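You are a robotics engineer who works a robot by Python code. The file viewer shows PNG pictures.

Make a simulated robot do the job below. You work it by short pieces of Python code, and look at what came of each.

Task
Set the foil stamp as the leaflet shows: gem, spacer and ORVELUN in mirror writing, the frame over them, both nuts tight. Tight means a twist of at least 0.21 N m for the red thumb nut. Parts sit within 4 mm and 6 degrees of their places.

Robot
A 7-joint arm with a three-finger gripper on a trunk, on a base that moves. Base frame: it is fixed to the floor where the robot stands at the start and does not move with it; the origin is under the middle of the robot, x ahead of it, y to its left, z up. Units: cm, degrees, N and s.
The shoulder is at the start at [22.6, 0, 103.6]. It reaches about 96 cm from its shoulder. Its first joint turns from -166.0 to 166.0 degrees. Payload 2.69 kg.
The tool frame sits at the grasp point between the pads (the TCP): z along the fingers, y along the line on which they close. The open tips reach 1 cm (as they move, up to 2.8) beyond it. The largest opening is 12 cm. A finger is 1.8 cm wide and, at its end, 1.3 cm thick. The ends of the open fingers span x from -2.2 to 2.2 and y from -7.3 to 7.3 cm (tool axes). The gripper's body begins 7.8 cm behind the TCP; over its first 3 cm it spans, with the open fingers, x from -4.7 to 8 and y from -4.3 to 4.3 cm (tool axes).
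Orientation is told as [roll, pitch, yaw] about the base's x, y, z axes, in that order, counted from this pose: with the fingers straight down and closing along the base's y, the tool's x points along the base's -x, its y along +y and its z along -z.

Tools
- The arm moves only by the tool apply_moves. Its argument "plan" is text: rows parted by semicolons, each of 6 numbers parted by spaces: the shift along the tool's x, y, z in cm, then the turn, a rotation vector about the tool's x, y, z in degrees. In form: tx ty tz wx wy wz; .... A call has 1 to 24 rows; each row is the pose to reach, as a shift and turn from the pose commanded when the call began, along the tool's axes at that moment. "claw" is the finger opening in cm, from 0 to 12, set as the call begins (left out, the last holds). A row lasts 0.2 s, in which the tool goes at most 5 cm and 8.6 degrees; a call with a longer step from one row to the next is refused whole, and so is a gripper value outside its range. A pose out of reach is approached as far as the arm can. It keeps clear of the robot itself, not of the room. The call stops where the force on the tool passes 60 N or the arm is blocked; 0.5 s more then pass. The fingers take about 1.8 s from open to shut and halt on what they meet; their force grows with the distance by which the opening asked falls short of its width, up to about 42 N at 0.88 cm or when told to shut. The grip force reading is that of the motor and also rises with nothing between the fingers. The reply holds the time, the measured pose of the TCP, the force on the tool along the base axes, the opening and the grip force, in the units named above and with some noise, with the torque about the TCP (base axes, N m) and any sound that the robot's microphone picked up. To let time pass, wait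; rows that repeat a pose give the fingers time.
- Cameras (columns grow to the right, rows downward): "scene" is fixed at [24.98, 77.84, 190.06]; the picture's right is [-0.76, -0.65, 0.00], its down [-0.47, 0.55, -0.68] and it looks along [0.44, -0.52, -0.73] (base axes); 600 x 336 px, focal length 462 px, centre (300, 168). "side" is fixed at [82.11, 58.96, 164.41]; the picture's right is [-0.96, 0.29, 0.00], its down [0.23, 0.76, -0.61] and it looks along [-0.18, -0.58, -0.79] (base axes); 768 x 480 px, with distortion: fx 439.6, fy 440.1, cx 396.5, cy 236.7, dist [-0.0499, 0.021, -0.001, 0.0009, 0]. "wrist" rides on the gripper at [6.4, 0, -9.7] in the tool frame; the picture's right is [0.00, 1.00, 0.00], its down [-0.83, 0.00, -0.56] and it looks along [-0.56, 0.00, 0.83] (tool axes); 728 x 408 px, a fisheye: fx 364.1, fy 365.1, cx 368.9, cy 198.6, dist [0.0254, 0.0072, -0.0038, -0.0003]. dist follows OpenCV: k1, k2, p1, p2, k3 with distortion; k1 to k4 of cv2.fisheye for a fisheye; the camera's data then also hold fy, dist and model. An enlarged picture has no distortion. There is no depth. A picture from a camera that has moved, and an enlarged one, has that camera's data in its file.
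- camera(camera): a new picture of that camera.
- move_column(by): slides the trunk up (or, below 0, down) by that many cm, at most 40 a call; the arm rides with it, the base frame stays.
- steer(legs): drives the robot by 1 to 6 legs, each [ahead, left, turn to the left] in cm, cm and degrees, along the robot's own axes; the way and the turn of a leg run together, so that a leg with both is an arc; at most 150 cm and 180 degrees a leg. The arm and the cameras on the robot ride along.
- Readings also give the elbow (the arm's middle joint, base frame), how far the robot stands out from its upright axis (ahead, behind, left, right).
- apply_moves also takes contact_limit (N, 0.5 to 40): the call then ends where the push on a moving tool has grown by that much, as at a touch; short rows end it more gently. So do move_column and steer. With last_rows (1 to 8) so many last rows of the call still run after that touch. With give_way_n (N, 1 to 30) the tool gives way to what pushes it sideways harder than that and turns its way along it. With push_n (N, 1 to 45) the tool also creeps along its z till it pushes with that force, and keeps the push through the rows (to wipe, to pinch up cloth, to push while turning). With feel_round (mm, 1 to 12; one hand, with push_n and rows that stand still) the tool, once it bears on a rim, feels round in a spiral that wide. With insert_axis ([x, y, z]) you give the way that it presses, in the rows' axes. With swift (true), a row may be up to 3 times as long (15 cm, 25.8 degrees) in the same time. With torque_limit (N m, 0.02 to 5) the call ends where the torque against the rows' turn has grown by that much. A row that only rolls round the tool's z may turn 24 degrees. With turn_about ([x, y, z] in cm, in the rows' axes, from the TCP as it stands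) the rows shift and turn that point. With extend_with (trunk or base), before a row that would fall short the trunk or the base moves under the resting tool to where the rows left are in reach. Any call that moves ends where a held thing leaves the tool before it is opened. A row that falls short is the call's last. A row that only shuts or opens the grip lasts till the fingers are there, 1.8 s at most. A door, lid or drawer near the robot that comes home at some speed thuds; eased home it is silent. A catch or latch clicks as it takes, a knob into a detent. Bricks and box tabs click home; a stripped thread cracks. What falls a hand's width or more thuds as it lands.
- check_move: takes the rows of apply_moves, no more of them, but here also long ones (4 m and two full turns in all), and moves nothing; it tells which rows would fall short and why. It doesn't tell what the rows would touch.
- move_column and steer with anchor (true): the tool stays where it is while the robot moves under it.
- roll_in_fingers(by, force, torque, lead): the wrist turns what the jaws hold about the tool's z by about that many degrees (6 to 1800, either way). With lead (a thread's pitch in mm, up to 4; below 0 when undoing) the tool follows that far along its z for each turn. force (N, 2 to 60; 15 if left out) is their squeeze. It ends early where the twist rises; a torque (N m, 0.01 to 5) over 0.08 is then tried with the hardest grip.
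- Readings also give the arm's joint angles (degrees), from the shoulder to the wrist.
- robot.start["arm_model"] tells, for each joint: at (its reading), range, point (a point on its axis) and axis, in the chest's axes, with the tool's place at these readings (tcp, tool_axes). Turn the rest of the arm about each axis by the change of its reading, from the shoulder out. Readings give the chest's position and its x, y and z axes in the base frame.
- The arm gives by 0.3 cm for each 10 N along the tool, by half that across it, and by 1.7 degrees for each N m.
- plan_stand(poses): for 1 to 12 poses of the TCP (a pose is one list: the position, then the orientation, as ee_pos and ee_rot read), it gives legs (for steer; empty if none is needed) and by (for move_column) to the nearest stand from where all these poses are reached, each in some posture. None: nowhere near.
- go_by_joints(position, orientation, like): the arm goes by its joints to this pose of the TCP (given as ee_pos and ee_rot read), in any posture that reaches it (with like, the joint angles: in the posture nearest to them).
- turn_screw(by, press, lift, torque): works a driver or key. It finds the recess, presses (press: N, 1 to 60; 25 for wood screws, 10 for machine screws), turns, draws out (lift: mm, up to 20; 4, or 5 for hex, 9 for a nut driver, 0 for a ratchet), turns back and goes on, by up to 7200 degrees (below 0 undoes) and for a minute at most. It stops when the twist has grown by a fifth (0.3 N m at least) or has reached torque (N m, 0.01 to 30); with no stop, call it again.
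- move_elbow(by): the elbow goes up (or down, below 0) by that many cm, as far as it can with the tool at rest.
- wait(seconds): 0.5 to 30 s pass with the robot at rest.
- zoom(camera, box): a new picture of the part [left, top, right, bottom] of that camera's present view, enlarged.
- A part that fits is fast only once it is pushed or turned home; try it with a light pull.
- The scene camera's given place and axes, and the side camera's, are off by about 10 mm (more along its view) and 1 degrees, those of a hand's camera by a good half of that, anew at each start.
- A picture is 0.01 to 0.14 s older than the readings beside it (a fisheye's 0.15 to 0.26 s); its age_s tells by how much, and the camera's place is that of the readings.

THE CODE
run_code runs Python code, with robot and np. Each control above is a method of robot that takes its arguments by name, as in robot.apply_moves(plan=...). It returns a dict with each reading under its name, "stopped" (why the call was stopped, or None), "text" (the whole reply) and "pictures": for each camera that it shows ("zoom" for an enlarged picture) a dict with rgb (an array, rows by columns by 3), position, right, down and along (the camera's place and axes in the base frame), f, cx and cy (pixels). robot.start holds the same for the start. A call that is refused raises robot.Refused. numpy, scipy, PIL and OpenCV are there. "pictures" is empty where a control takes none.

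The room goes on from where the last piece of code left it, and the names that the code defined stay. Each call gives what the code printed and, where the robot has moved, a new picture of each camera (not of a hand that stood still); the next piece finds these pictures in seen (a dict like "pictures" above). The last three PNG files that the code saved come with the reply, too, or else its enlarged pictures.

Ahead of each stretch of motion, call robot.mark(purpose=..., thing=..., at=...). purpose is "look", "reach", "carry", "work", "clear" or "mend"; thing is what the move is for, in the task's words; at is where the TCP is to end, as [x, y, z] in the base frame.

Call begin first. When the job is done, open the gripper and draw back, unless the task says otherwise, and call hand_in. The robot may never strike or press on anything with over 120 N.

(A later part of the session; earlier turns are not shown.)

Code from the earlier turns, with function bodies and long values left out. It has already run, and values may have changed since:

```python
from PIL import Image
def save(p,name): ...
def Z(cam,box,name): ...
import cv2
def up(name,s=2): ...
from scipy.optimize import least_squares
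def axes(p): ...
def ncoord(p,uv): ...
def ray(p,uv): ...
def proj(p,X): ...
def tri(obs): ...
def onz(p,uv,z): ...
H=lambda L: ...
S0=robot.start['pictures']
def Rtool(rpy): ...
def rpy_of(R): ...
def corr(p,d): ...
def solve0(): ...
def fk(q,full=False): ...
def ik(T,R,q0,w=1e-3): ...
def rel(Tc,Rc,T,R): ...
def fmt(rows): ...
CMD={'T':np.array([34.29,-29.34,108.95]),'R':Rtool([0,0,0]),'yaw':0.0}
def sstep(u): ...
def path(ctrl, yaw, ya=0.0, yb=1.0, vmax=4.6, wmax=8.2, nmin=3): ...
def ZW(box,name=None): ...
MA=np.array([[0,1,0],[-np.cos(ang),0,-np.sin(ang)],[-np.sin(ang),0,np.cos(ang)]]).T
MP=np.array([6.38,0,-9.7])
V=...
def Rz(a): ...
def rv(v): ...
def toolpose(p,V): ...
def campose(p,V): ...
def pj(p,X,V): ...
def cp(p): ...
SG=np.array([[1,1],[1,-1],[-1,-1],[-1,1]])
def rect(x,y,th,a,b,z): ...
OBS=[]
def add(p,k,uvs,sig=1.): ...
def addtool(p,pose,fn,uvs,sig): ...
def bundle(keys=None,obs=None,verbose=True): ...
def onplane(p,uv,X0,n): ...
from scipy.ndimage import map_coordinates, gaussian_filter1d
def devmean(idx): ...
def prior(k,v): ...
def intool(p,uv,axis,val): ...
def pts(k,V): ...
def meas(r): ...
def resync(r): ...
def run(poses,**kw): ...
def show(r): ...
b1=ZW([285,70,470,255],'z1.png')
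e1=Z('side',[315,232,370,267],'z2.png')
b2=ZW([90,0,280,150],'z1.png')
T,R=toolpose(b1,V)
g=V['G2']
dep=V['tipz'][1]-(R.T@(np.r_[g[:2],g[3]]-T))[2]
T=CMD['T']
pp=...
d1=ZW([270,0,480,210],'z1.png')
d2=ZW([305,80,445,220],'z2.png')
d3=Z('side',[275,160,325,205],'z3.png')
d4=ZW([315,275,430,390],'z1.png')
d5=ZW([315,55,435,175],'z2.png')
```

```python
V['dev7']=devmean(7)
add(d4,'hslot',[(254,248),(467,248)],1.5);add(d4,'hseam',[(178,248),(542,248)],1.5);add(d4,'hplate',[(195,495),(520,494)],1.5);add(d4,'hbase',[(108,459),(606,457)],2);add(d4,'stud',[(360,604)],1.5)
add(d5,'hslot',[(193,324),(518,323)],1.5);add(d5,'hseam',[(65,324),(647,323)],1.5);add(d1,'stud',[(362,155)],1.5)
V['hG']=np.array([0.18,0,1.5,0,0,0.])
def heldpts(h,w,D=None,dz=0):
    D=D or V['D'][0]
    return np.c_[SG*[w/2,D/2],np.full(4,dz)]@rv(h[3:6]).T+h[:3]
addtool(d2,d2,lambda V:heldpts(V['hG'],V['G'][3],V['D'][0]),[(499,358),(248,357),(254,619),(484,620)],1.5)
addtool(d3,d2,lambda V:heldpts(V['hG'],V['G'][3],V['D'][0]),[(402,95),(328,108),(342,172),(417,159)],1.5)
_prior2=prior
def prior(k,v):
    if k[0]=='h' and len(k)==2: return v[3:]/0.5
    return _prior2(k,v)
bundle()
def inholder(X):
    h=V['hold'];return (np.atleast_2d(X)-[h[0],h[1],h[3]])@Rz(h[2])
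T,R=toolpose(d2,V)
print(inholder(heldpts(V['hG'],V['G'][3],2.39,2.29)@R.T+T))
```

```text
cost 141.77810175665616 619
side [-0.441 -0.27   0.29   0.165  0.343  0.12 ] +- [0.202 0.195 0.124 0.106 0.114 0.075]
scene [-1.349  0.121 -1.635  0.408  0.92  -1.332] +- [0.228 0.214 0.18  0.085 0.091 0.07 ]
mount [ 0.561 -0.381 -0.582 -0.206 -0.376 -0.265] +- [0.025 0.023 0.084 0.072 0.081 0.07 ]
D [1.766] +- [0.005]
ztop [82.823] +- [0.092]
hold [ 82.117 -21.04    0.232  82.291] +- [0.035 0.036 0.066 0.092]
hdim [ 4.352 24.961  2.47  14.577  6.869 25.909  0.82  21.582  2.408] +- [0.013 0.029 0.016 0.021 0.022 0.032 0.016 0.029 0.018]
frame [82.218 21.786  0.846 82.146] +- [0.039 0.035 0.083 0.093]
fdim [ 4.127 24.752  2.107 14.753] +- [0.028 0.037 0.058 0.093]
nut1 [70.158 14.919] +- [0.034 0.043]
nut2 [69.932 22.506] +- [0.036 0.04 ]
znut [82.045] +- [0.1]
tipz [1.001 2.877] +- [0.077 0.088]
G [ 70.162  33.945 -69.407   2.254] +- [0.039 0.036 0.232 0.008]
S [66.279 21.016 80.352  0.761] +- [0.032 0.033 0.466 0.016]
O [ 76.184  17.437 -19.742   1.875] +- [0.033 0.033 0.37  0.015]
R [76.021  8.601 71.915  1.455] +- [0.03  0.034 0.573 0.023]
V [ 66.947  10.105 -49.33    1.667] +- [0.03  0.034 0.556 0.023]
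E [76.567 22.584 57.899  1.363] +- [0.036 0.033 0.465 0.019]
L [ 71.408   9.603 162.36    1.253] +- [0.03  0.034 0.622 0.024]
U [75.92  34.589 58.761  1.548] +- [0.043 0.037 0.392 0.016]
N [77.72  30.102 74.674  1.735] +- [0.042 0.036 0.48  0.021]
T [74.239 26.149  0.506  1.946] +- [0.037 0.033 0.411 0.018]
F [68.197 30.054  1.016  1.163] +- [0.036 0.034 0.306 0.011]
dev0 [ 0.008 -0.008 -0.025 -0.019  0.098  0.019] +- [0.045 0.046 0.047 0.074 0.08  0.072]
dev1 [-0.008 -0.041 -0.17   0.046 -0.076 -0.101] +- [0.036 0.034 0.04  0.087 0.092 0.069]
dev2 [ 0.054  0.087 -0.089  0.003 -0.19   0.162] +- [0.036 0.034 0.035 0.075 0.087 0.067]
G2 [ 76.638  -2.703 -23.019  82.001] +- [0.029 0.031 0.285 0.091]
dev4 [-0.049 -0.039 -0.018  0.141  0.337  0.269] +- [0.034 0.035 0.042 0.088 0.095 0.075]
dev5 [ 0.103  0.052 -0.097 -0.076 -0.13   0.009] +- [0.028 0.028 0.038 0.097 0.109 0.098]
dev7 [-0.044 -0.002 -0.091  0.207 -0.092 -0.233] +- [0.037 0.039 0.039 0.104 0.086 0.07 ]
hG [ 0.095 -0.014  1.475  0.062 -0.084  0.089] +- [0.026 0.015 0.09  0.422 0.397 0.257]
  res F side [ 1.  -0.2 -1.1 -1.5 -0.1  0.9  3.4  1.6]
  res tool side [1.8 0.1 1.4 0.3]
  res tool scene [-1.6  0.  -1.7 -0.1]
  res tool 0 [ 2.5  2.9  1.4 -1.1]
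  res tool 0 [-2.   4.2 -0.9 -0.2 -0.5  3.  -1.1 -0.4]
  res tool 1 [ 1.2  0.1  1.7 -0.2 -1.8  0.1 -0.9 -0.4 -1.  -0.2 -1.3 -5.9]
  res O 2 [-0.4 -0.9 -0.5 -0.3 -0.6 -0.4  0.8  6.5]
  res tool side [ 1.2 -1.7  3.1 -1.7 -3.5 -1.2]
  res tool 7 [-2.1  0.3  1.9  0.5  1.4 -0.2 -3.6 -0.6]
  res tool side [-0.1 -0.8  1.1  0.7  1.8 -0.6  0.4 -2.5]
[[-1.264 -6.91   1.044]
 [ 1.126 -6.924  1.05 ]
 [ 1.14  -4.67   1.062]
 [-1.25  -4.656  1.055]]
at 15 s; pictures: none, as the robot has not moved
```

```python
WP=S0['wrist'];KW=np.array([[WP['f'],0,WP['cx']],[0,WP['fy'],WP['cy']],[0,0,1]])
def raw_of(p,uv):
    n=(np.atleast_2d(uv)-[p['cx'],p['cy']])/p['f']; return cv2.fisheye.distortPoints(n.reshape(-1,1,2),KW,np.array(WP['dist'])).reshape(-1,2)
MASK=np.zeros((408,728),np.uint8)
for poly in ([(316,133),(353,133),(354,200),(349,254),(334,256),(332,277),(320,282),(296,378),(218,378),(273,203),(303,193)],[(396,103),(439,103),(450,156),(494,163),(562,345),(562,380),(453,380),(430,307),(418,297),(418,282),(406,282),(394,230)],[(342,116),(406,116),(406,202),(342,202)],[(0,371),(728,371),(728,408),(0,408)]):
    cv2.fillPoly(MASK,[np.array(poly,np.int32)],1)
def holder_edges(ymin=-99):
    d=V['hdim'];b=0.012;E=[]
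    for s in(-1,1):
        E.append(((s*(d[0]/2-b),-d[1]/2,0),(s*(d[0]/2-b),d[1]/2,0)))
        E.append(((s*(d[2]/2+b),max(-d[3]/2,ymin),0),(s*(d[2]/2+b),d[3]/2,0)))
        E.append(((s*(d[4]/2-.02),-d[5]/2,-d[6]),(s*(d[4]/2-.02),d[5]/2,-d[6])))
        E.append(((-d[0]/2,s*d[1]/2,0),(d[0]/2,s*d[1]/2,0)))
        for t in(-1,1): E.append(((t*d[2]/2,s*d[3]/2,0),(t*d[0]/2,s*d[3]/2,0)))
    return E
def to_world(Xh): h=V['hold'];return np.atleast_2d(Xh)@Rz(h[2]).T+[h[0],h[1],h[3]]
def find_edges(p,E,W,win,mask,tw=to_world,step=0.2,thr=0.7):
    if 'gray' not in p: p['gray']=cv2.GaussianBlur(p['rgb'].astype(np.float32).mean(2),(0,0),0.8)
    out=[];hh,ww=p['gray'].shape
    for a,b in E:
        a=np.array(a,float);b=np.array(b,float);L=np.linalg.norm(b-a)
        if L<0.35: continue
        ts=np.linspace(0.15/L,1-0.15/L,max(3,int(L/step)));X=tw(a+ts[:,None]*(b-a));X2=tw(a+(ts[:,None]+1e-3)*(b-a))
        o,A=campose(p,W);zc=(X-o)@A[:,2]
        u=pj(p,X,W);t=pj(p,X2,W)-u;t/=np.linalg.norm(t,axis=1)[:,None];n=np.c_[-t[:,1],t[:,0]]
        rw=raw_of(p,u) if 'idx' in p else None
        for i in range(len(u)):
            if zc[i]<2: continue
            wn=max(3,win*p['f']/zc[i])
            if not(wn+4<u[i,0]<ww-wn-4 and wn+4<u[i,1]<hh-wn-4): continue
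            if rw is not None:
                c,rr=np.round(rw[i]).astype(int)
                if not(0<=c<728 and 0<=rr<408) or mask[rr,c]: continue
            s=np.arange(-wn-1,wn+1.01,0.5);tt=np.arange(-4,5,1.)
            P=u[i]+s[:,None,None]*n[i]+tt[None,:,None]*t[i]
            pr=map_coordinates(p['gray'],[P[...,1]-.5,P[...,0]-.5],order=1).mean(1);g=np.abs(np.gradient(pr,0.5));j=2+np.argmax(g[2:-2])
            if g[j]<thr: continue
            m=(np.abs(s-s[j])<=0.035*p['f']/zc[i]+1)&(g>0.3*g[j]);sc=(s[m]*g[m]).sum()/g[m].sum()
            out.append((X[i],u[i]+sc*n[i],n[i]))
    return out
def locate(ps,E=None,mask=None,wins=(0.15,0.07,0.05),draw=None):
    E=E or holder_edges();mask=MASK if mask is None else mask
    key='dev%d'%ps[0]['idx'];m=devmean(ps[0]['idx']);V[key]=m.copy()
    for win in wins:
        F=[find_edges(p,E,V,win,mask) for p in ps];F=[(p,)+tuple(map(np.array,zip(*f))) for p,f in zip(ps,F) if f]
        def res(x):
            W=dict(V);W[key]=x
            return np.concatenate([(x-m)/[.06,.06,.06,.12,.12,.15]]+[((pj(p,X,W)-u)*n).sum(1)/3 for p,X,u,n in F])
        s=least_squares(res,V[key],loss='cauchy',f_scale=0.7);V[key]=s.x
    print('locate n',len(s.fun)-6,'med px',np.median(np.abs(s.fun[6:]))*3,'dev',s.x,'prior',m)
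    if draw:
        ims=[]
        for p,X,u,n in F:
            im=p['rgb'].copy()
            for a,b in zip(u,pj(p,X,V)): cv2.circle(im,tuple(np.round(a).astype(int)),2,(255,0,0),-1);cv2.circle(im,tuple(np.round(b).astype(int)),1,(0,255,0),-1)
            ims.append(im)
        Image.fromarray(np.hstack(ims)).save(draw)
    return toolpose(ps[0],V)
old=V['dev7'].copy()
n1=ZW([285,0,465,140]);n2=ZW([310,200,435,380])
T,R=locate([n1,n2],draw='z1.png');print(old)
print(inholder(heldpts(V['hG'],V['G'][3],2.39,2.29)@R.T+T))
```

```text
locate n 388 med px 1.1577881365015135 dev [-0.013 -0.012 -0.109  0.302  0.383 -0.34 ] prior [-0.039 -0.049 -0.124  0.025 -0.115 -0.313]
[-0.044 -0.002 -0.091  0.207 -0.092 -0.233]
[[-1.267 -6.911  1.035]
 [ 1.123 -6.93   1.021]
 [ 1.141 -4.676  1.036]
 [-1.248 -4.657  1.05 ]]
at 15 s; pictures: z1.png
```

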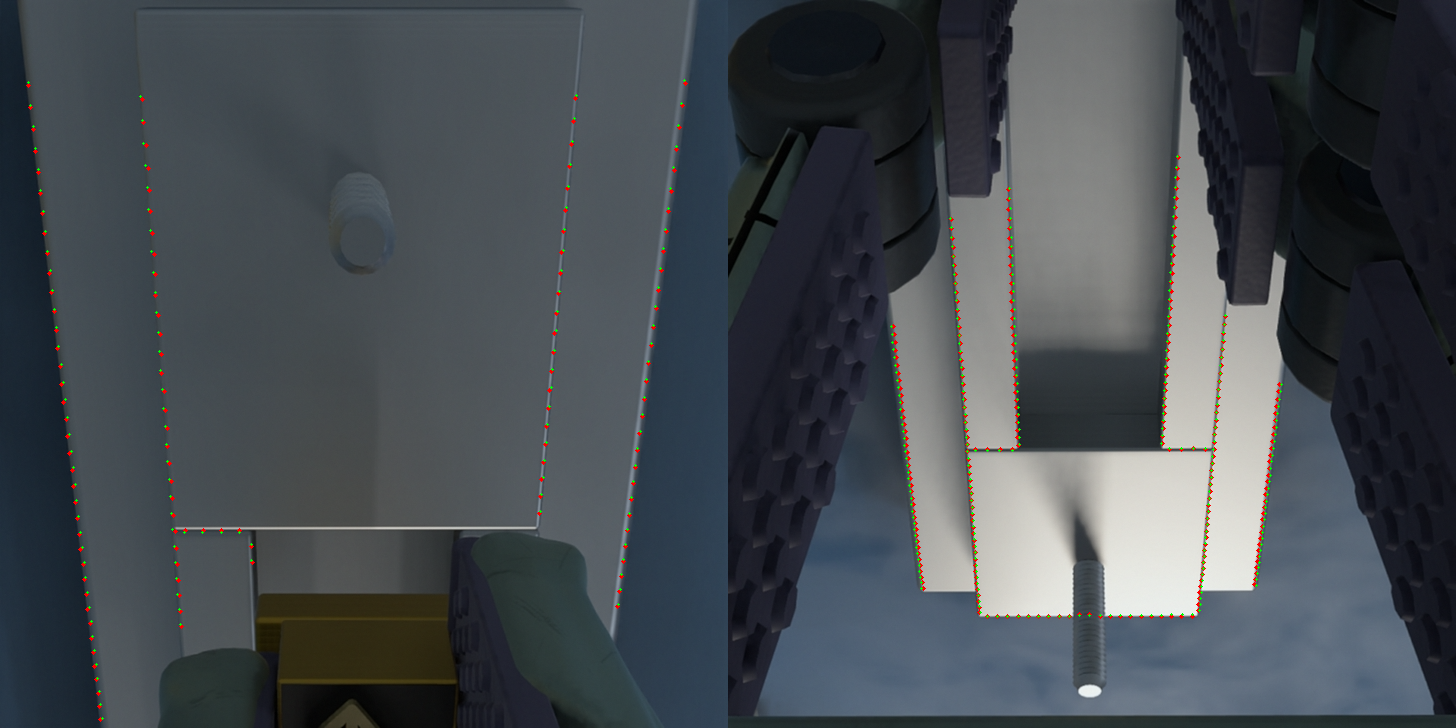

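```python
def locate(ps,E=None,mask=None,wins=(0.15,0.07,0.05),draw=None):
    E=E or holder_edges();mask=MASK if mask is None else mask
    key='dev%d'%ps[0]['idx'];m=devmean(ps[0]['idx']);V[key]=m.copy()
    for win in wins:
        F=[find_edges(p,E,V,win,mask) for p in ps];F=[(p,)+tuple(map(np.array,zip(*f))) for p,f in zip(ps,F) if f]
        def res(x):
            W=dict(V);W[key]=x
            e=np.concatenate([((pj(p,X,W)-u)*n).sum(1) for p,X,u,n in F])
            return np.r_[(x-m)/[.07,.07,.06,.15,.08,.2],np.sign(e)*2*np.sqrt(np.log1p((e/2)**2))/6]
        s=least_squares(res,V[key]);V[key]=s.x
    print('locate n',len(s.fun)-6,'med px %.2f'%(np.median(np.abs(s.fun[6:]))*6),'dev',s.x,'prior',m)
    if draw:
        ims=[]
        for p,X,u,n in F:
            im=p['rgb'].copy()
            for a,b in zip(u,pj(p,X,V)): cv2.circle(im,tuple(np.round(a).astype(int)),2,(255,0,0),-1);cv2.circle(im,tuple(np.round(b).astype(int)),1,(0,255,0),-1)
            ims.append(im)
        Image.fromarray(np.hstack(ims)).save(draw)
    return toolpose(ps[0],V)
def where(k,ymin=-99,draw=None):
    n1=ZW([285,0,465,140]);n2=ZW([310,200,435,380])
    T,R=locate([n1,n2],E=holder_edges(ymin),draw=draw)
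    B=inholder(heldpts(V['h'+k],V[k][3],2.39,2.29)@R.T+T);c=B.mean(0);e=B[1]+B[2]-B[0]-B[3];a=np.degrees(np.arctan2(e[1],e[0]))
    print(k,'bottom centre in holder',c,'edges y %.3f %.3f'%(B[:2,1].mean(),B[2:,1].mean()),'ang %.2f'%a); return c,a
def line(T,yaw,n): return [(CMD['T']+(np.array(T)-CMD['T'])*(i+1)/n,CMD['yaw']+(yaw-CMD['yaw'])*(i+1)/n) for i in range(n)]
c,a=where('G')
tgt=np.array([0,-7.29+1.127+0.18,0.2])
r=run(line(CMD['T']+tgt-c,CMD['yaw']-a,2))
c,a=where('G')
d2=ZW([305,80,445,220],'z2.png')
```

```text
locate n 389 med px 0.89 dev [-0.057  0.001 -0.081  0.164 -0.104 -0.339] prior [-0.039 -0.049 -0.124  0.025 -0.115 -0.313]
G bottom centre in holder [-0.074 -5.79   1.063] edges y -6.917 -4.663 ang -0.46
t 16.1 stop None 
  meas [ 82.211 -27.02   86.327] [-0.15   0.048 90.444] cmd [ 82.174 -26.943  86.337] 90.66 
  F [0.4, -0.6, -1.6] M [0.01, 0.01, -0.01] gap 1.79 ff 36.5 q [-5.8, 101.0, 98.0, 60.7, 76.6, 88.4, 35.6] chest z 103.6
locate n 408 med px 0.82 dev [-0.    -0.002 -0.016  0.135 -0.14  -0.296] prior [ 0.039 -0.075 -0.008 -0.047 -0.15  -0.217]
G bottom centre in holder [ 0.059 -5.989  0.265] edges y -7.116 -4.862 ang 0.04
at 16 s; pictures: scene, wrist, side, z2.png
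```

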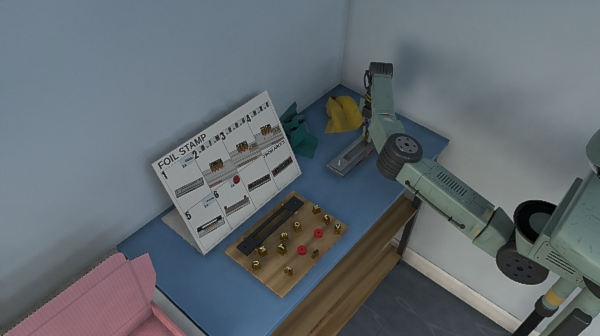

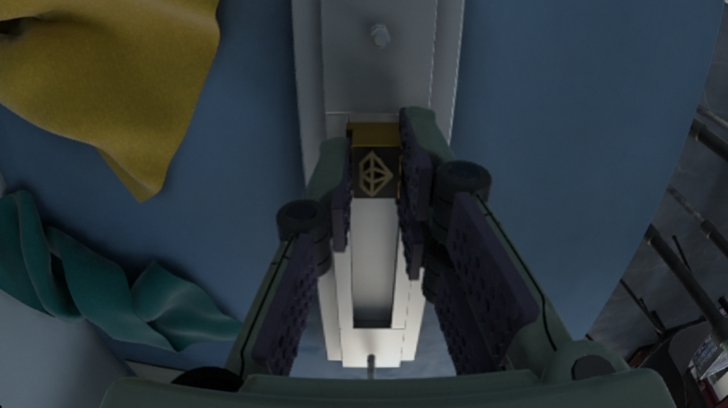

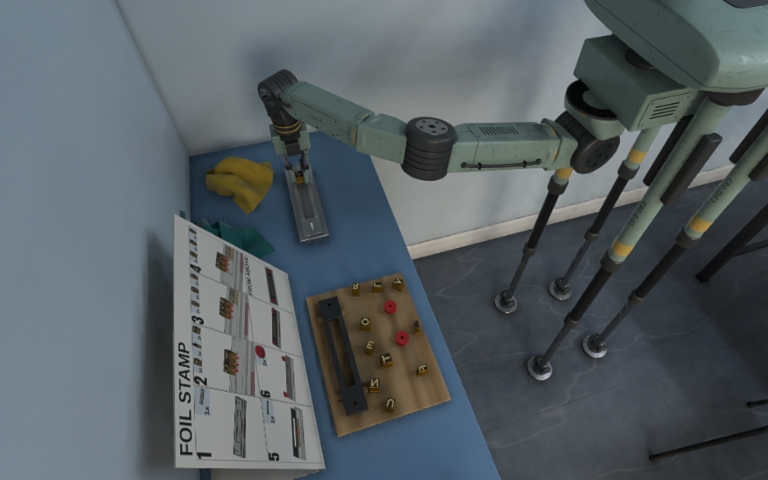

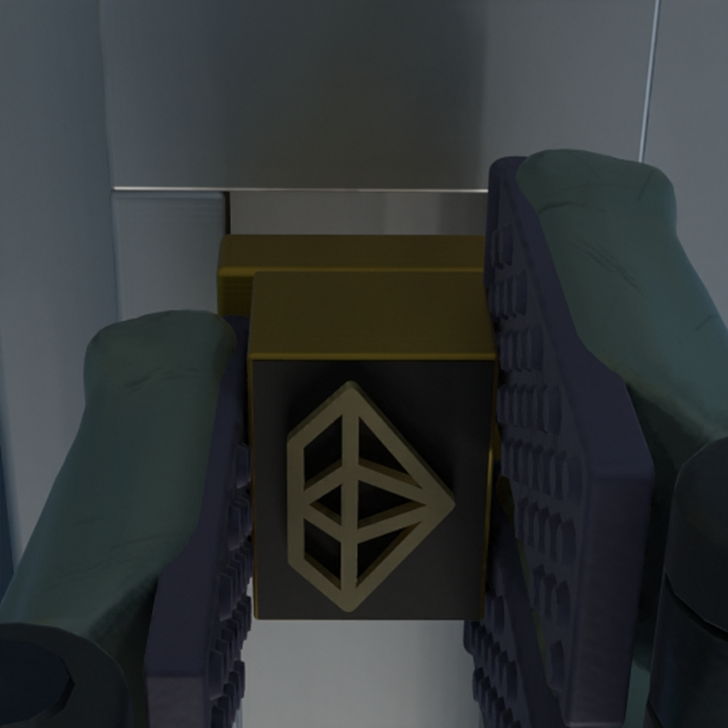

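```python
T=CMD['T']+[-c[0],0,0]
pp=[(T+[0,0,-dz],CMD['yaw']) for dz in (0.1,0.25,0.5,0.75,0.98)]
r=run(pp,contact_limit=4)
c,a=where('G')
d2=ZW([305,80,445,220],'z2.png')
```

```text
t 17.5 stop None 
  meas [ 82.102 -26.989  85.407] [-0.135 -0.065 90.323] cmd [ 82.115 -26.943  85.357] 90.66 
  F [-0.7, 0.0, -1.0] M [0.0, -0.01, 0.0] gap 1.79 ff 35.6 q [-6.0, 100.4, 98.4, 61.4, 77.0, 87.7, 35.3] chest z 103.6
locate n 374 med px 0.91 dev [-0.009 -0.058 -0.002  0.09  -0.125 -0.319] prior [-0.015 -0.047  0.053  0.066 -0.134 -0.338]
G bottom centre in holder [-0.01  -6.047 -0.7  ] edges y -7.174 -4.920 ang 0.02
at 18 s; pictures: scene, wrist, side, z2.png
```

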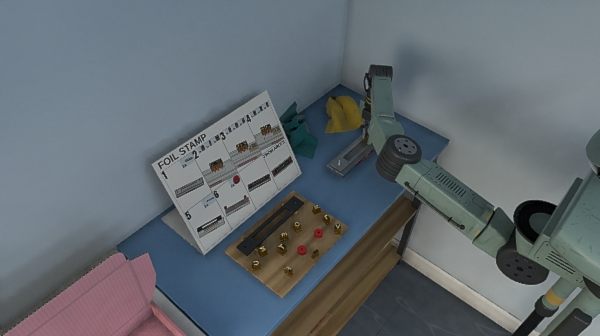

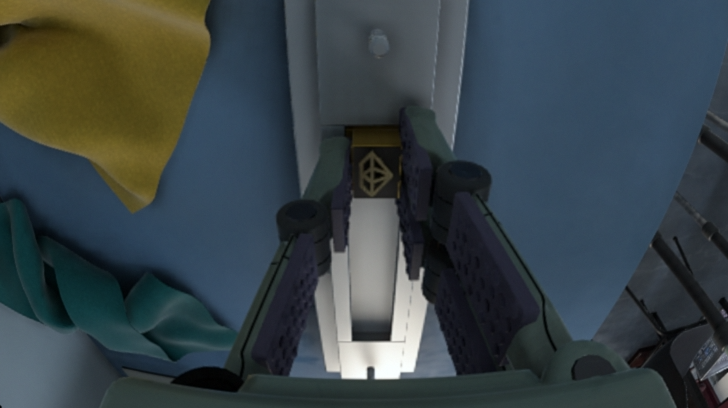

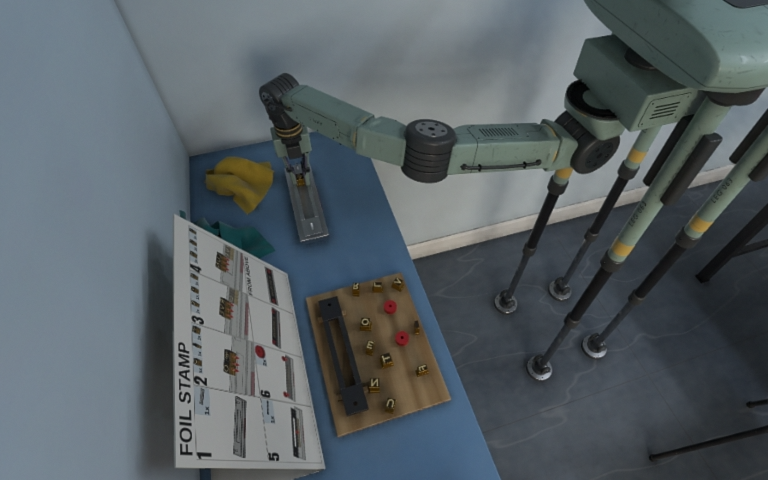

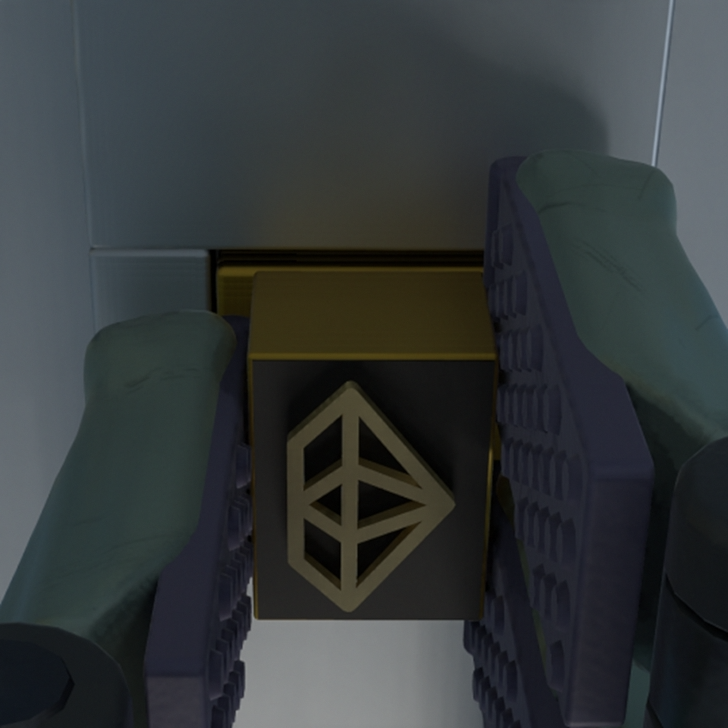

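```python
ORDER='GSORVELUN';YT={};y=-V['hdim'][3]/2+0.02
for k in ORDER: y+=0.05;YT[k]=y+V[k][3]/2;y+=V[k][3]
print(YT)
r=run([(CMD['T']+[0.02,-0.05,-0.11],CMD['yaw'])])
robot.mark(purpose='clear',thing='gem',at=list(CMD['T']))
r=run([(CMD['T'],CMD['yaw'])],claw=3.0)
d2=ZW([305,80,445,220],'z2.png')
def poly_d(A,B):
    A=A.astype(np.float32);B=B.astype(np.float32)
    return min(min(-cv2.pointPolygonTest(B,tuple(map(float,a)),True) for a in A),min(-cv2.pointPolygonTest(A,tuple(map(float,b)),True) for b in B))
def fingers(T,yaw,gap):
    R=Rtool([0,0,yaw]);out=[]
    for x0,x1,y0,y1 in[(-.95,.95,-gap/2,-gap/2-1.35),(-2.25,2.25,gap/2,gap/2+1.35)]:
        out.append((np.array([[x0,y0,0],[x1,y0,0],[x1,y1,0],[x0,y1,0]])@R.T)[:,:2]+T[:2])
    return out
XO={'S':0.65,'O':0,'R':0.05,'V':0.03,'E':0.05,'L':0.03,'U':0.05,'N':0.03}
left=list('SORVELUNTF')
th=np.linspace(0,2*np.pi,24,endpoint=False)
def pickpose(k):
    yaw=V[k][2]+90;return np.r_[V[k][:2],V['ztop'][0]+1.52]-Rtool([0,0,yaw])[:,0]*XO[k],yaw
for k in 'SORVELUN':
    left.remove(k);T,yaw=pickpose(k)
    ob={j:pts(j,V)[:,:2] for j in left};ob['frame']=pts('fc',V)[:,:2]
    for j in('nut1','nut2'): ob[j]=V[j]+1.4*np.c_[np.cos(th),np.sin(th)]
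    print(k,T,round(yaw,1),sorted([(round(min(poly_d(f,o) for f in fingers(T,yaw,3.05)),2),j) for j,o in ob.items()])[:2])
```

```text
{'G': np.float64(-6.0914130495794545), 'S': np.float64(-4.533753616241258), 'O': np.float64(-3.1659512708814), 'R': np.float64(-1.4509831413212055), 'V': np.float64(0.1602359201792577), 'E': np.float64(1.7251450456629285), 'L': np.float64(3.0832363371441986), 'U': np.float64(4.533719015193974), 'N': np.float64(6.225223532604974)}
t 17.9 stop None 
  meas [ 82.097 -27.013  85.339] [-0.093  0.027 90.322] cmd [ 82.135 -26.993  85.247] 90.66 
  F [0.3, 0.0, 1.2] M [-0.02, 0.01, -0.04] gap 1.79 ff 35.6 q [-6.0, 100.3, 98.4, 61.4, 77.0, 87.6, 35.3] chest z 103.61
t 18.7 stop None 
  meas [ 82.091 -27.     85.421] [-0.135 -0.065 90.423] cmd [ 82.135 -26.993  85.247] 90.66 
  F [0.8, 0.3, 2.7] M [0.01, -0.02, 0.01] gap 3.04 ff 0.4 q [-6.0, 100.4, 98.4, 61.4, 77.0, 87.7, 35.2] chest z 103.61
    mean force : [1.01, 0.06, 2.36]
S [65.638 21.125 84.343] 170.4 [(1.66, 'nut2'), (2.69, 'nut1')]
O [76.184 17.437 84.343] 70.3 [(1.01, 'frame'), (1.51, 'nut1')]
R [75.974  8.617 84.343] 161.9 [(1.57, 'L'), (2.54, 'frame')]
V [66.97  10.124 84.343] 40.7 [(1.08, 'L'), (1.9, 'nut1')]
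E [76.525 22.611 84.343] 147.9 [(1.26, 'frame'), (1.6, 'T')]
L [71.399  9.575 84.343] 252.4 [(2.37, 'nut1'), (5.49, 'frame')]
U [75.878 34.615 84.343] 148.8 [(0.59, 'N'), (2.8, 'frame')]
N [77.691 30.11  84.343] 164.7 [(0.6, 'frame'), (0.68, 'T')]
at 19 s; pictures: scene, wrist, side, z2.png
```

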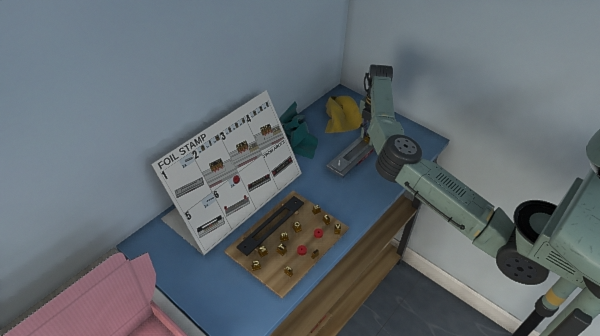

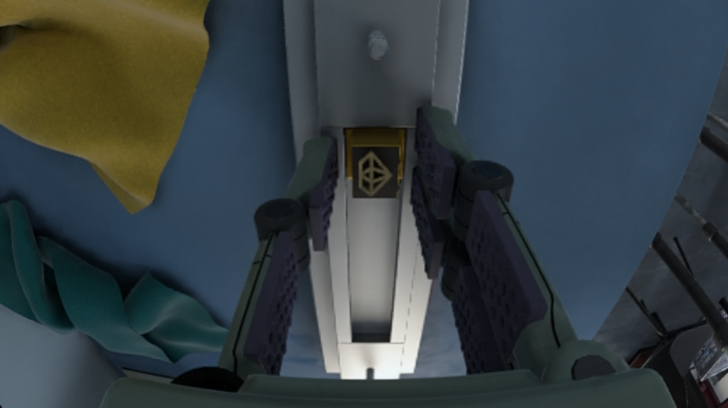

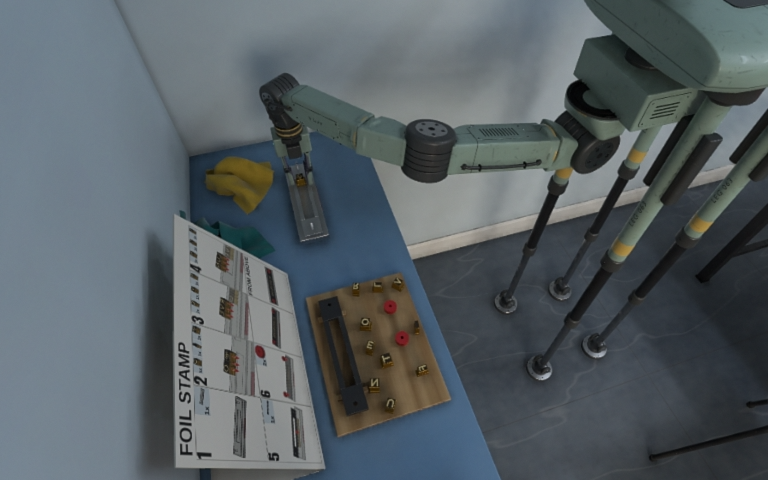

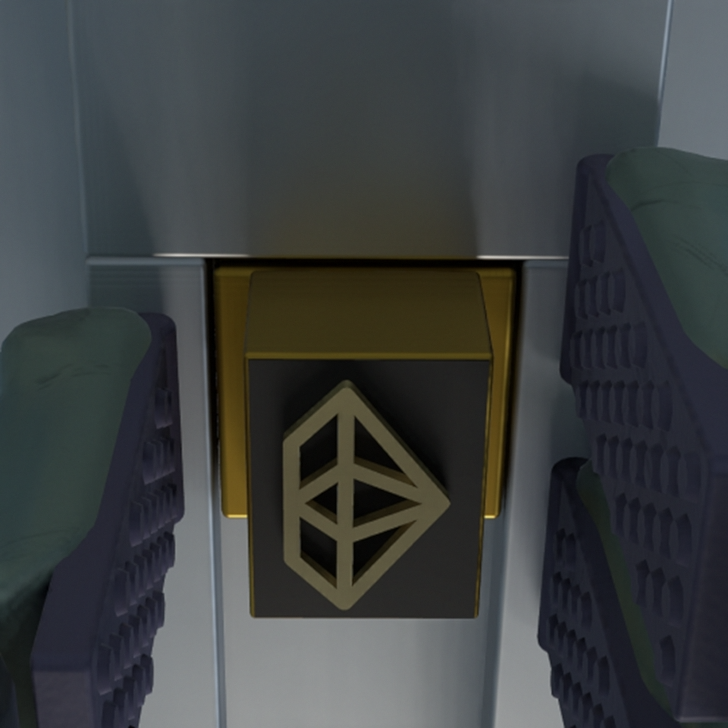

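```python
def pickpose(k):
    yaw=V[k][2]+90;return np.r_[V[k][:2],V['ztop'][0]+1.62]-Rtool([0,0,yaw])[:,0]*XO[k],yaw
def travel(T1,yaw,h=91.,up=3.,dn=3.,vmax=4.6,ya=None,yb=None,slow=True):
    T=CMD['T'];T1=np.array(T1,float);d=T1-T;L=np.linalg.norm(d[:2]);u=np.r_[d[:2]/L,0];m=min(8,L/3)
    ctrl=[T+[0,0,up*.5],T+[0,0,up*1.3],np.r_[(T+u*m)[:2],h],np.r_[(T1-u*m)[:2],h],T1+[0,0,dn*1.3],T1+[0,0,dn*.5],T1]
    tot=L+2*h-T[2]-T1[2]
    pp=path(ctrl,yaw,ya=ya or up/tot,yb=yb or 1-dn/tot,vmax=vmax)
    if slow: pp=pp[:-1]+[(pp[-1][0]*.75+pp[-2][0]*.25,yaw),pp[-1]]
    return pp
def topick(k,dz=1.7):
    T,yaw=pickpose(k)
    robot.mark(purpose='reach',thing=NAME(k),at=list(T))
    pp=travel(T+[0,0,dz],yaw,h=91,up=2.6,dn=2.0 if dz else 3.0)
    assert len(pp)<=24,len(pp)
    ck=robot.check_move(plan=fmt([rel(CMD['T'],CMD['R'],T,Rtool([0,0,y])) for T,y in pp]))['text'];assert 'every row' in ck,ck
    return run(pp)
NAME=lambda k:{'S':'spacer','G':'gem'}.get(k,'letter '+k)
def overlay(p,sets,name):
    im=p['rgb'].copy()
    for X in sets:
        for u in pj(p,X,V): cv2.drawMarker(im,tuple(np.round(u-.5).astype(int)),(255,60,60),cv2.MARKER_CROSS,7,1)
    Image.fromarray(im).save(name)
r=topick('S')
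b1=ZW([305,70,445,210]);V['dev%d'%b1['idx']]=devmean(b1['idx']);save(b1,'z1.png');print(pj(b1,pts('S',V),V))
```

```text
t 22.2 stop None 
  meas [65.657 21.137 86.047] [  0.119  -0.035 170.267] cmd [65.638 21.125 86.143] 170.35 
  F [0.2, -1.1, -0.1] M [0.02, 0.05, -0.02] gap 3.04 ff 0.1 q [-80.3, 106.6, 93.4, 107.3, 74.9, 82.0, -15.7] chest z 103.59
[[262.53  423.335]
 [260.79  337.951]
 [479.76  338.093]
 [475.233 423.407]]
at 22 s; pictures: scene, wrist, side, z1.png
```

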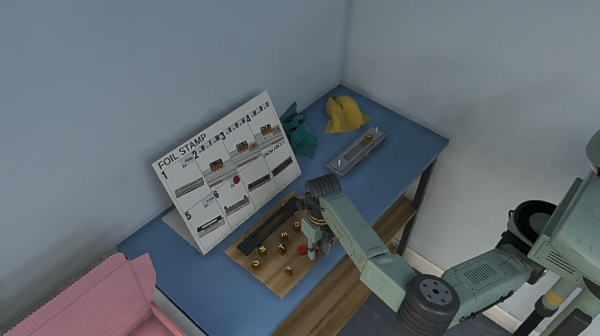

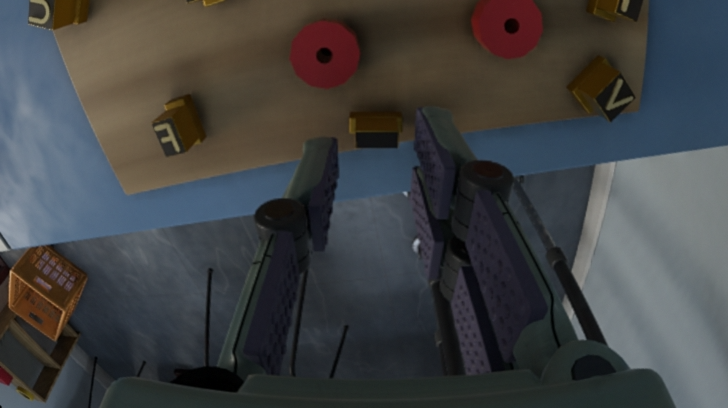

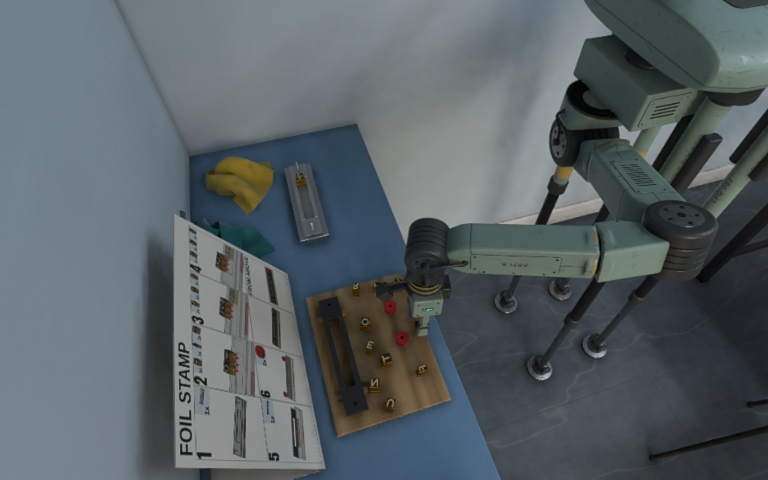

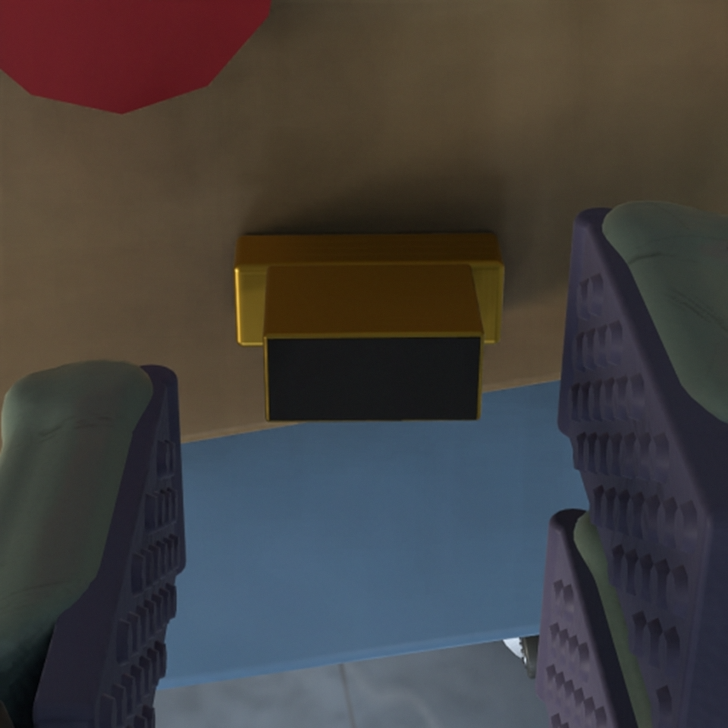

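```python
b2=ZW([145,0,365,165],'z1.png');b3=ZW([465,0,645,130],'z2.png')
print(pj(b2,pts('F',V),V),pj(b2,pts('nut2',V),V),pj(b3,pts('V',V),V),pj(b3,pts('nut1',V),V))
```

```text
[[ 86.62  512.168]
 [159.109 498.197]
 [217.528 604.968]
 [149.318 617.22 ]] [[614.068 343.341]] [[548.078 407.72 ]
 [601.655 487.956]
 [480.121 580.179]
 [424.082 508.597]] [[164.789 304.301]]
at 22 s; pictures: z1.png, z2.png
```

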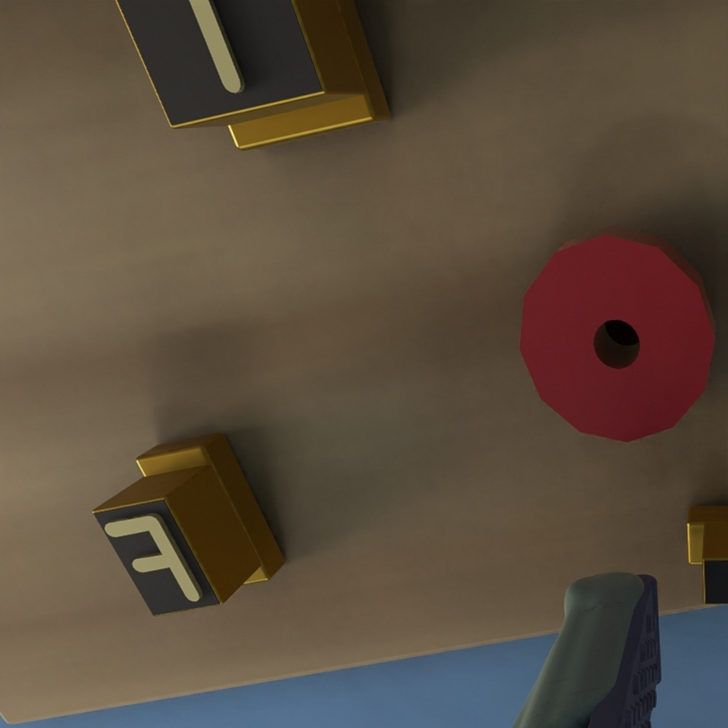

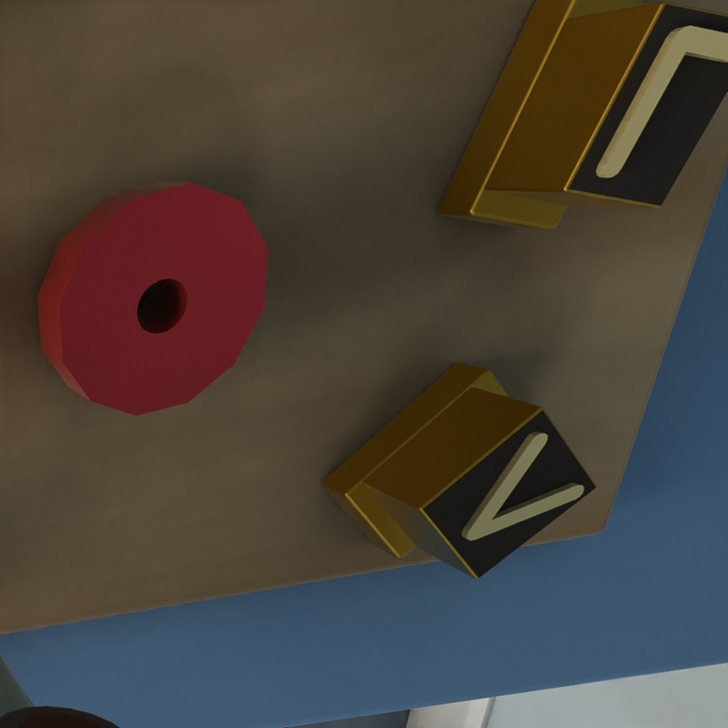

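```python
add(b1,'S',[(266,422),(263,334),(484,333),(480,420)],1.5)
add(b2,'F',[(92,511),(165,497),(222,604),(153,615)],1.5);add(b2,'nut2',[(617,344)],1.2);add(b2,'T',[(170,128),(326,93)],1.5)
add(b3,'V',[(542,407),(597,487),(478,579),(419,508)],1.5);add(b3,'nut1',[(162,306)],1.5);add(b3,'L',[(662,4),(566,190),(661,207)],2)
V['nutg']=np.array([1.45,0.,0.])
nv={'nut2':(b2,[(628,441),(582,434),(542,397),(520,343),(525,289),(557,249),(606,235),(657,246),(697,283),(715,335),(707,388),(673,427)]),'nut1':(b3,[(136,415),(90,401),(62,360),(63,303),(88,243),(135,198),(189,182),(238,200),(267,245),(265,305),(235,364),(186,403)])}
del V['nutg']
def bundle_all(verbose=False):
    used={'dev%d'%o[0]['idx'] for o in OBS if 'idx' in o[0]}
    bundle([k for k in V if not(k.startswith('dev') and k not in used) and not(k[0]=='h' and len(k)==2 and k!='hG')],verbose=verbose)
bundle_all()
for k in ['mount','tipz','ztop','hold','hdim','hG','S','V','L','nut1','nut2','znut','dev%d'%b1['idx']]: print(k,V[k])
NUT={}
for k,(p,L) in nv.items():
    X=np.array([onz(cp(p),u,V['znut'][0]) for u in L]);c_=X.mean(0);d=X-c_;a_=np.degrees(np.angle(np.exp(12j*np.arctan2(d[:,1],d[:,0])).mean()))/12
    NUT[k]=a_;print(k,c_,np.linalg.norm(d,axis=1).mean(),'vertex angle',a_)
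T,yaw=pickpose('S')
r=run(path([T],yaw,vmax=0.8))
b1=ZW([305,80,445,220],'z1.png');V['dev%d'%b1['idx']]=devmean(b1['idx']);print(pj(b1,pts('S',V),V))
```

```text
cost 150.6017803083135 663
mount [ 0.553 -0.395 -0.59  -0.253 -0.324 -0.272]
tipz [1.001 2.883]
ztop [82.789]
hold [ 82.113 -21.043   0.225  82.267]
hdim [ 4.354 24.961  2.471 14.577  6.87  25.91   0.822 21.581  2.41 ]
hG [ 0.091 -0.017  1.487  0.047 -0.09   0.089]
S [66.277 21.001 80.596  0.773]
V [ 66.944  10.093 -48.97    1.681]
L [ 71.403   9.595 162.881   1.264]
nut1 [70.15  14.922]
nut2 [69.924 22.499]
znut [82.023]
dev12 [ 0.028  0.028 -0.038 -0.169  0.005 -0.06 ]
nut2 [69.944 22.479 82.023] 1.404168719304902 vertex angle -6.8777081403736675
nut1 [70.158 14.929 82.023] 1.3967460812962837 vertex angle -10.354526135325745
t 23.5 stop None 
  meas [65.619 21.103 84.469] [  0.143  -0.055 170.293] cmd [65.636 21.107 84.409] 170.6 
  F [0.3, -0.5, 0.2] M [0.01, -0.03, 0.0] gap 3.04 ff 0.1 q [-80.1, 105.6, 94.9, 107.7, 76.3, 80.8, -16.1] chest z 103.59
[[254.052 459.774]
 [251.452 366.797]
 [493.697 365.939]
 [488.595 458.877]]
at 23 s; pictures: scene, wrist, side, z1.png
```

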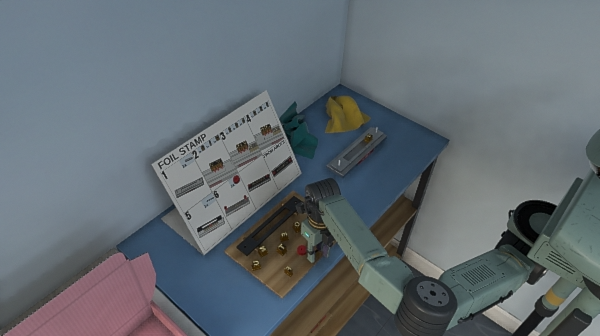

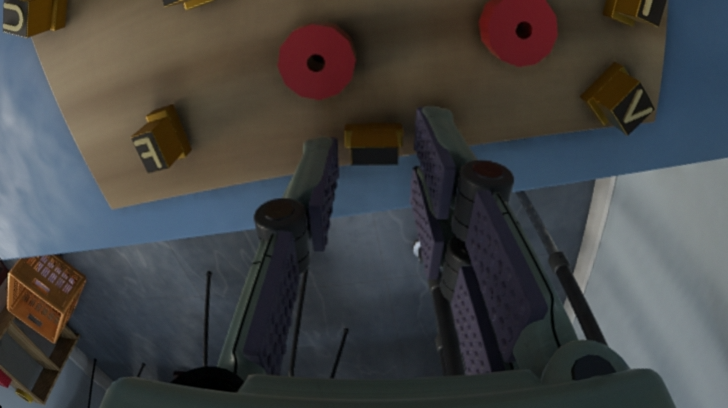

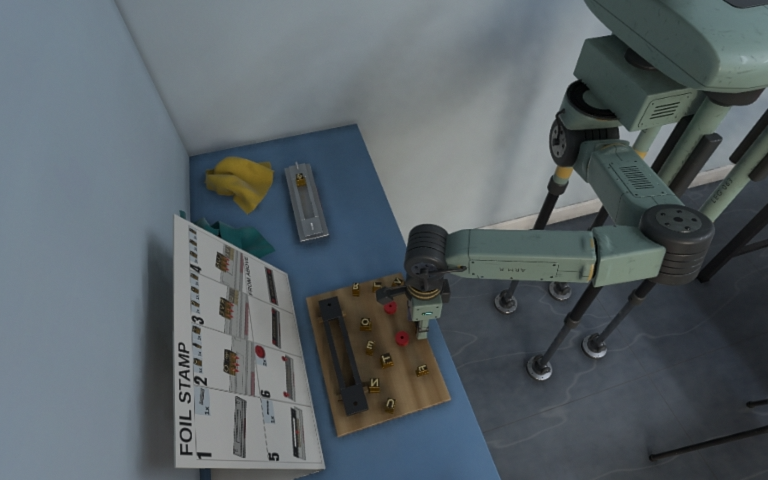

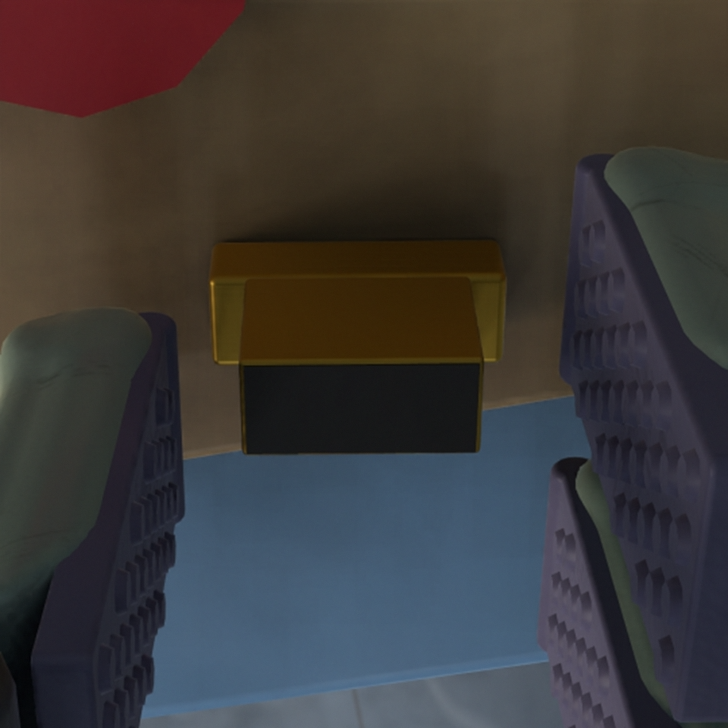

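```python
r=run([(CMD['T'],CMD['yaw'])],claw=0.8)
b5=ZW([305,80,445,220],'z1.png')
```

```text
t 24.4 stop None 
  meas [65.615 21.103 84.466] [  0.143  -0.055 170.293] cmd [65.636 21.107 84.409] 170.6 
  F [-0.7, 0.5, -0.3] M [0.0, 0.01, -0.03] gap 1.82 ff 34.1 q [-80.1, 105.6, 94.9, 107.7, 76.3, 80.8, -16.1] chest z 103.59
    mean force : [-0.07, 0.05, 0.07]
at 24 s; pictures: scene, wrist, side, z1.png
```

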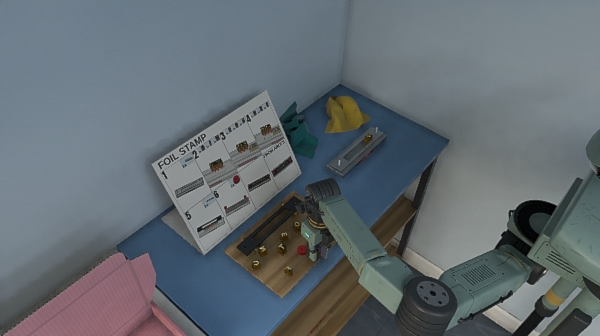

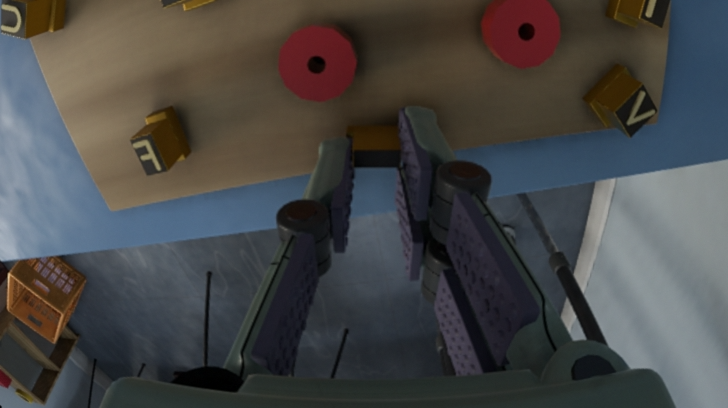

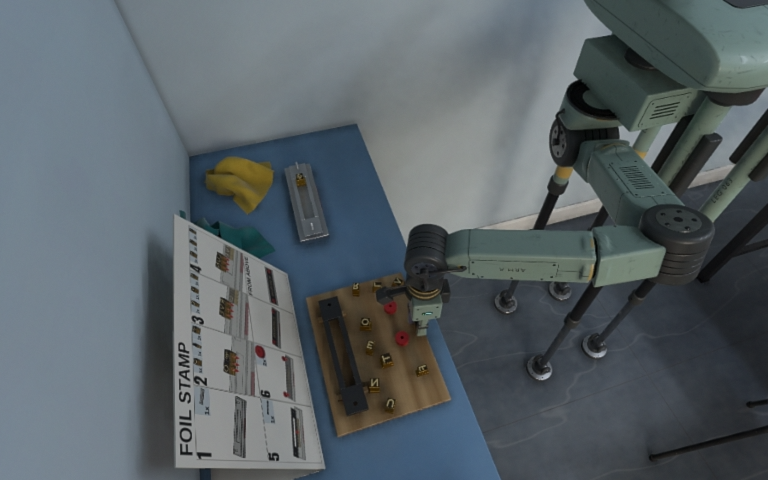

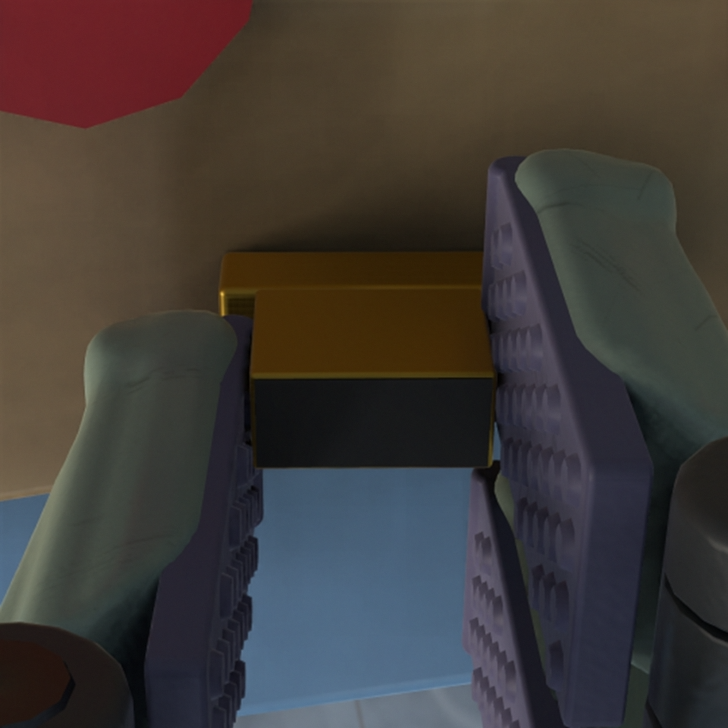

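```python
def pjt(p,X):
    o=MP+V['mount'][:3];A=rv(V['mount'][3:])@MA;c=(np.atleast_2d(X)-o)@A;return c[:,:2]/c[:,2:]*p['f']+[p['cx'],p['cy']]
def fit_held(k,p,tr,tl,bl,br,brow,z0):
    uv=np.array([tr,tl,bl,br],float);w0_=V[k][3]
    def res(x):
        h=x[:6];w=x[6]
        return np.r_[(pjt(p,heldpts(h,w))-uv).ravel()/1.5,(pjt(p,heldpts(h,w,2.39,2.29))[:2,1].mean()-brow)/1.5,(h[2]-z0)/.06,h[3:]/[.3,1.5,1],(w-w0_)/.02]
    s=least_squares(res,np.r_[0,0,z0,0,0,0,w0_]);V['h'+k]=s.x[:6];V[k][3]=s.x[6];print('held',k,s.x,'res',s.fun[:10].round(1))
def placeT(k,xh,yh,zh):
    # TCP that puts the bottom centre of the held piece at holder coordinates
    h=V['h'+k];b=heldpts(h,V[k][3],2.39,2.29).mean(0);R=Rtool([0,0,90+V['hold'][2]])
    return to_world([xh,yh,zh])[0]-R@b
def carry(k,xh=-0.12,dy=0.3,zh=0.95):
    robot.mark(purpose='carry',thing=NAME(k),at=list(placeT(k,0,YT[k],-0.8)))
    pp=travel(placeT(k,xh,YT[k]+dy,zh),90.4,h=91.3,up=2.8,dn=1.6,vmax=4.4)
    assert len(pp)<=24,len(pp)
    return run(pp)
fit_held('S',b5,(495,374),(251,375),(254,468),(490,467),252,meas(r)[0][2]-V['ztop'][0])
r=carry('S')
c,a=where('S',ymin=-4.5)
d2=ZW([305,80,445,220],'z2.png')
```

```text
held S [ 0.627 -0.008  1.635  0.006 -0.157 -0.369  0.773] res [-0.4  0.   0.5 -0.1  0.3 -0.1 -0.4  0.  -0.  -0.7]
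t 28.1 stop None 
  meas [ 81.881 -24.642  87.055] [-0.041  0.142 90.08 ] cmd [ 81.999 -24.657  87.142] 90.4 
  F [0.0, 0.0, 0.2] M [0.0, -0.04, -0.02] gap 1.82 ff 33.9 q [-10.0, 100.6, 95.1, 64.9, 78.2, 89.8, 35.5] chest z 103.59
locate n 332 med px 0.89 dev [-0.183 -0.013 -0.202 -0.179 -0.027 -0.425] prior [-0.116  0.016 -0.089 -0.142 -0.042 -0.32 ]
S bottom centre in holder [-0.304 -4.258  0.75 ] edges y -4.645 -3.871 ang 0.12
at 28 s; pictures: scene, wrist, side, z2.png
```

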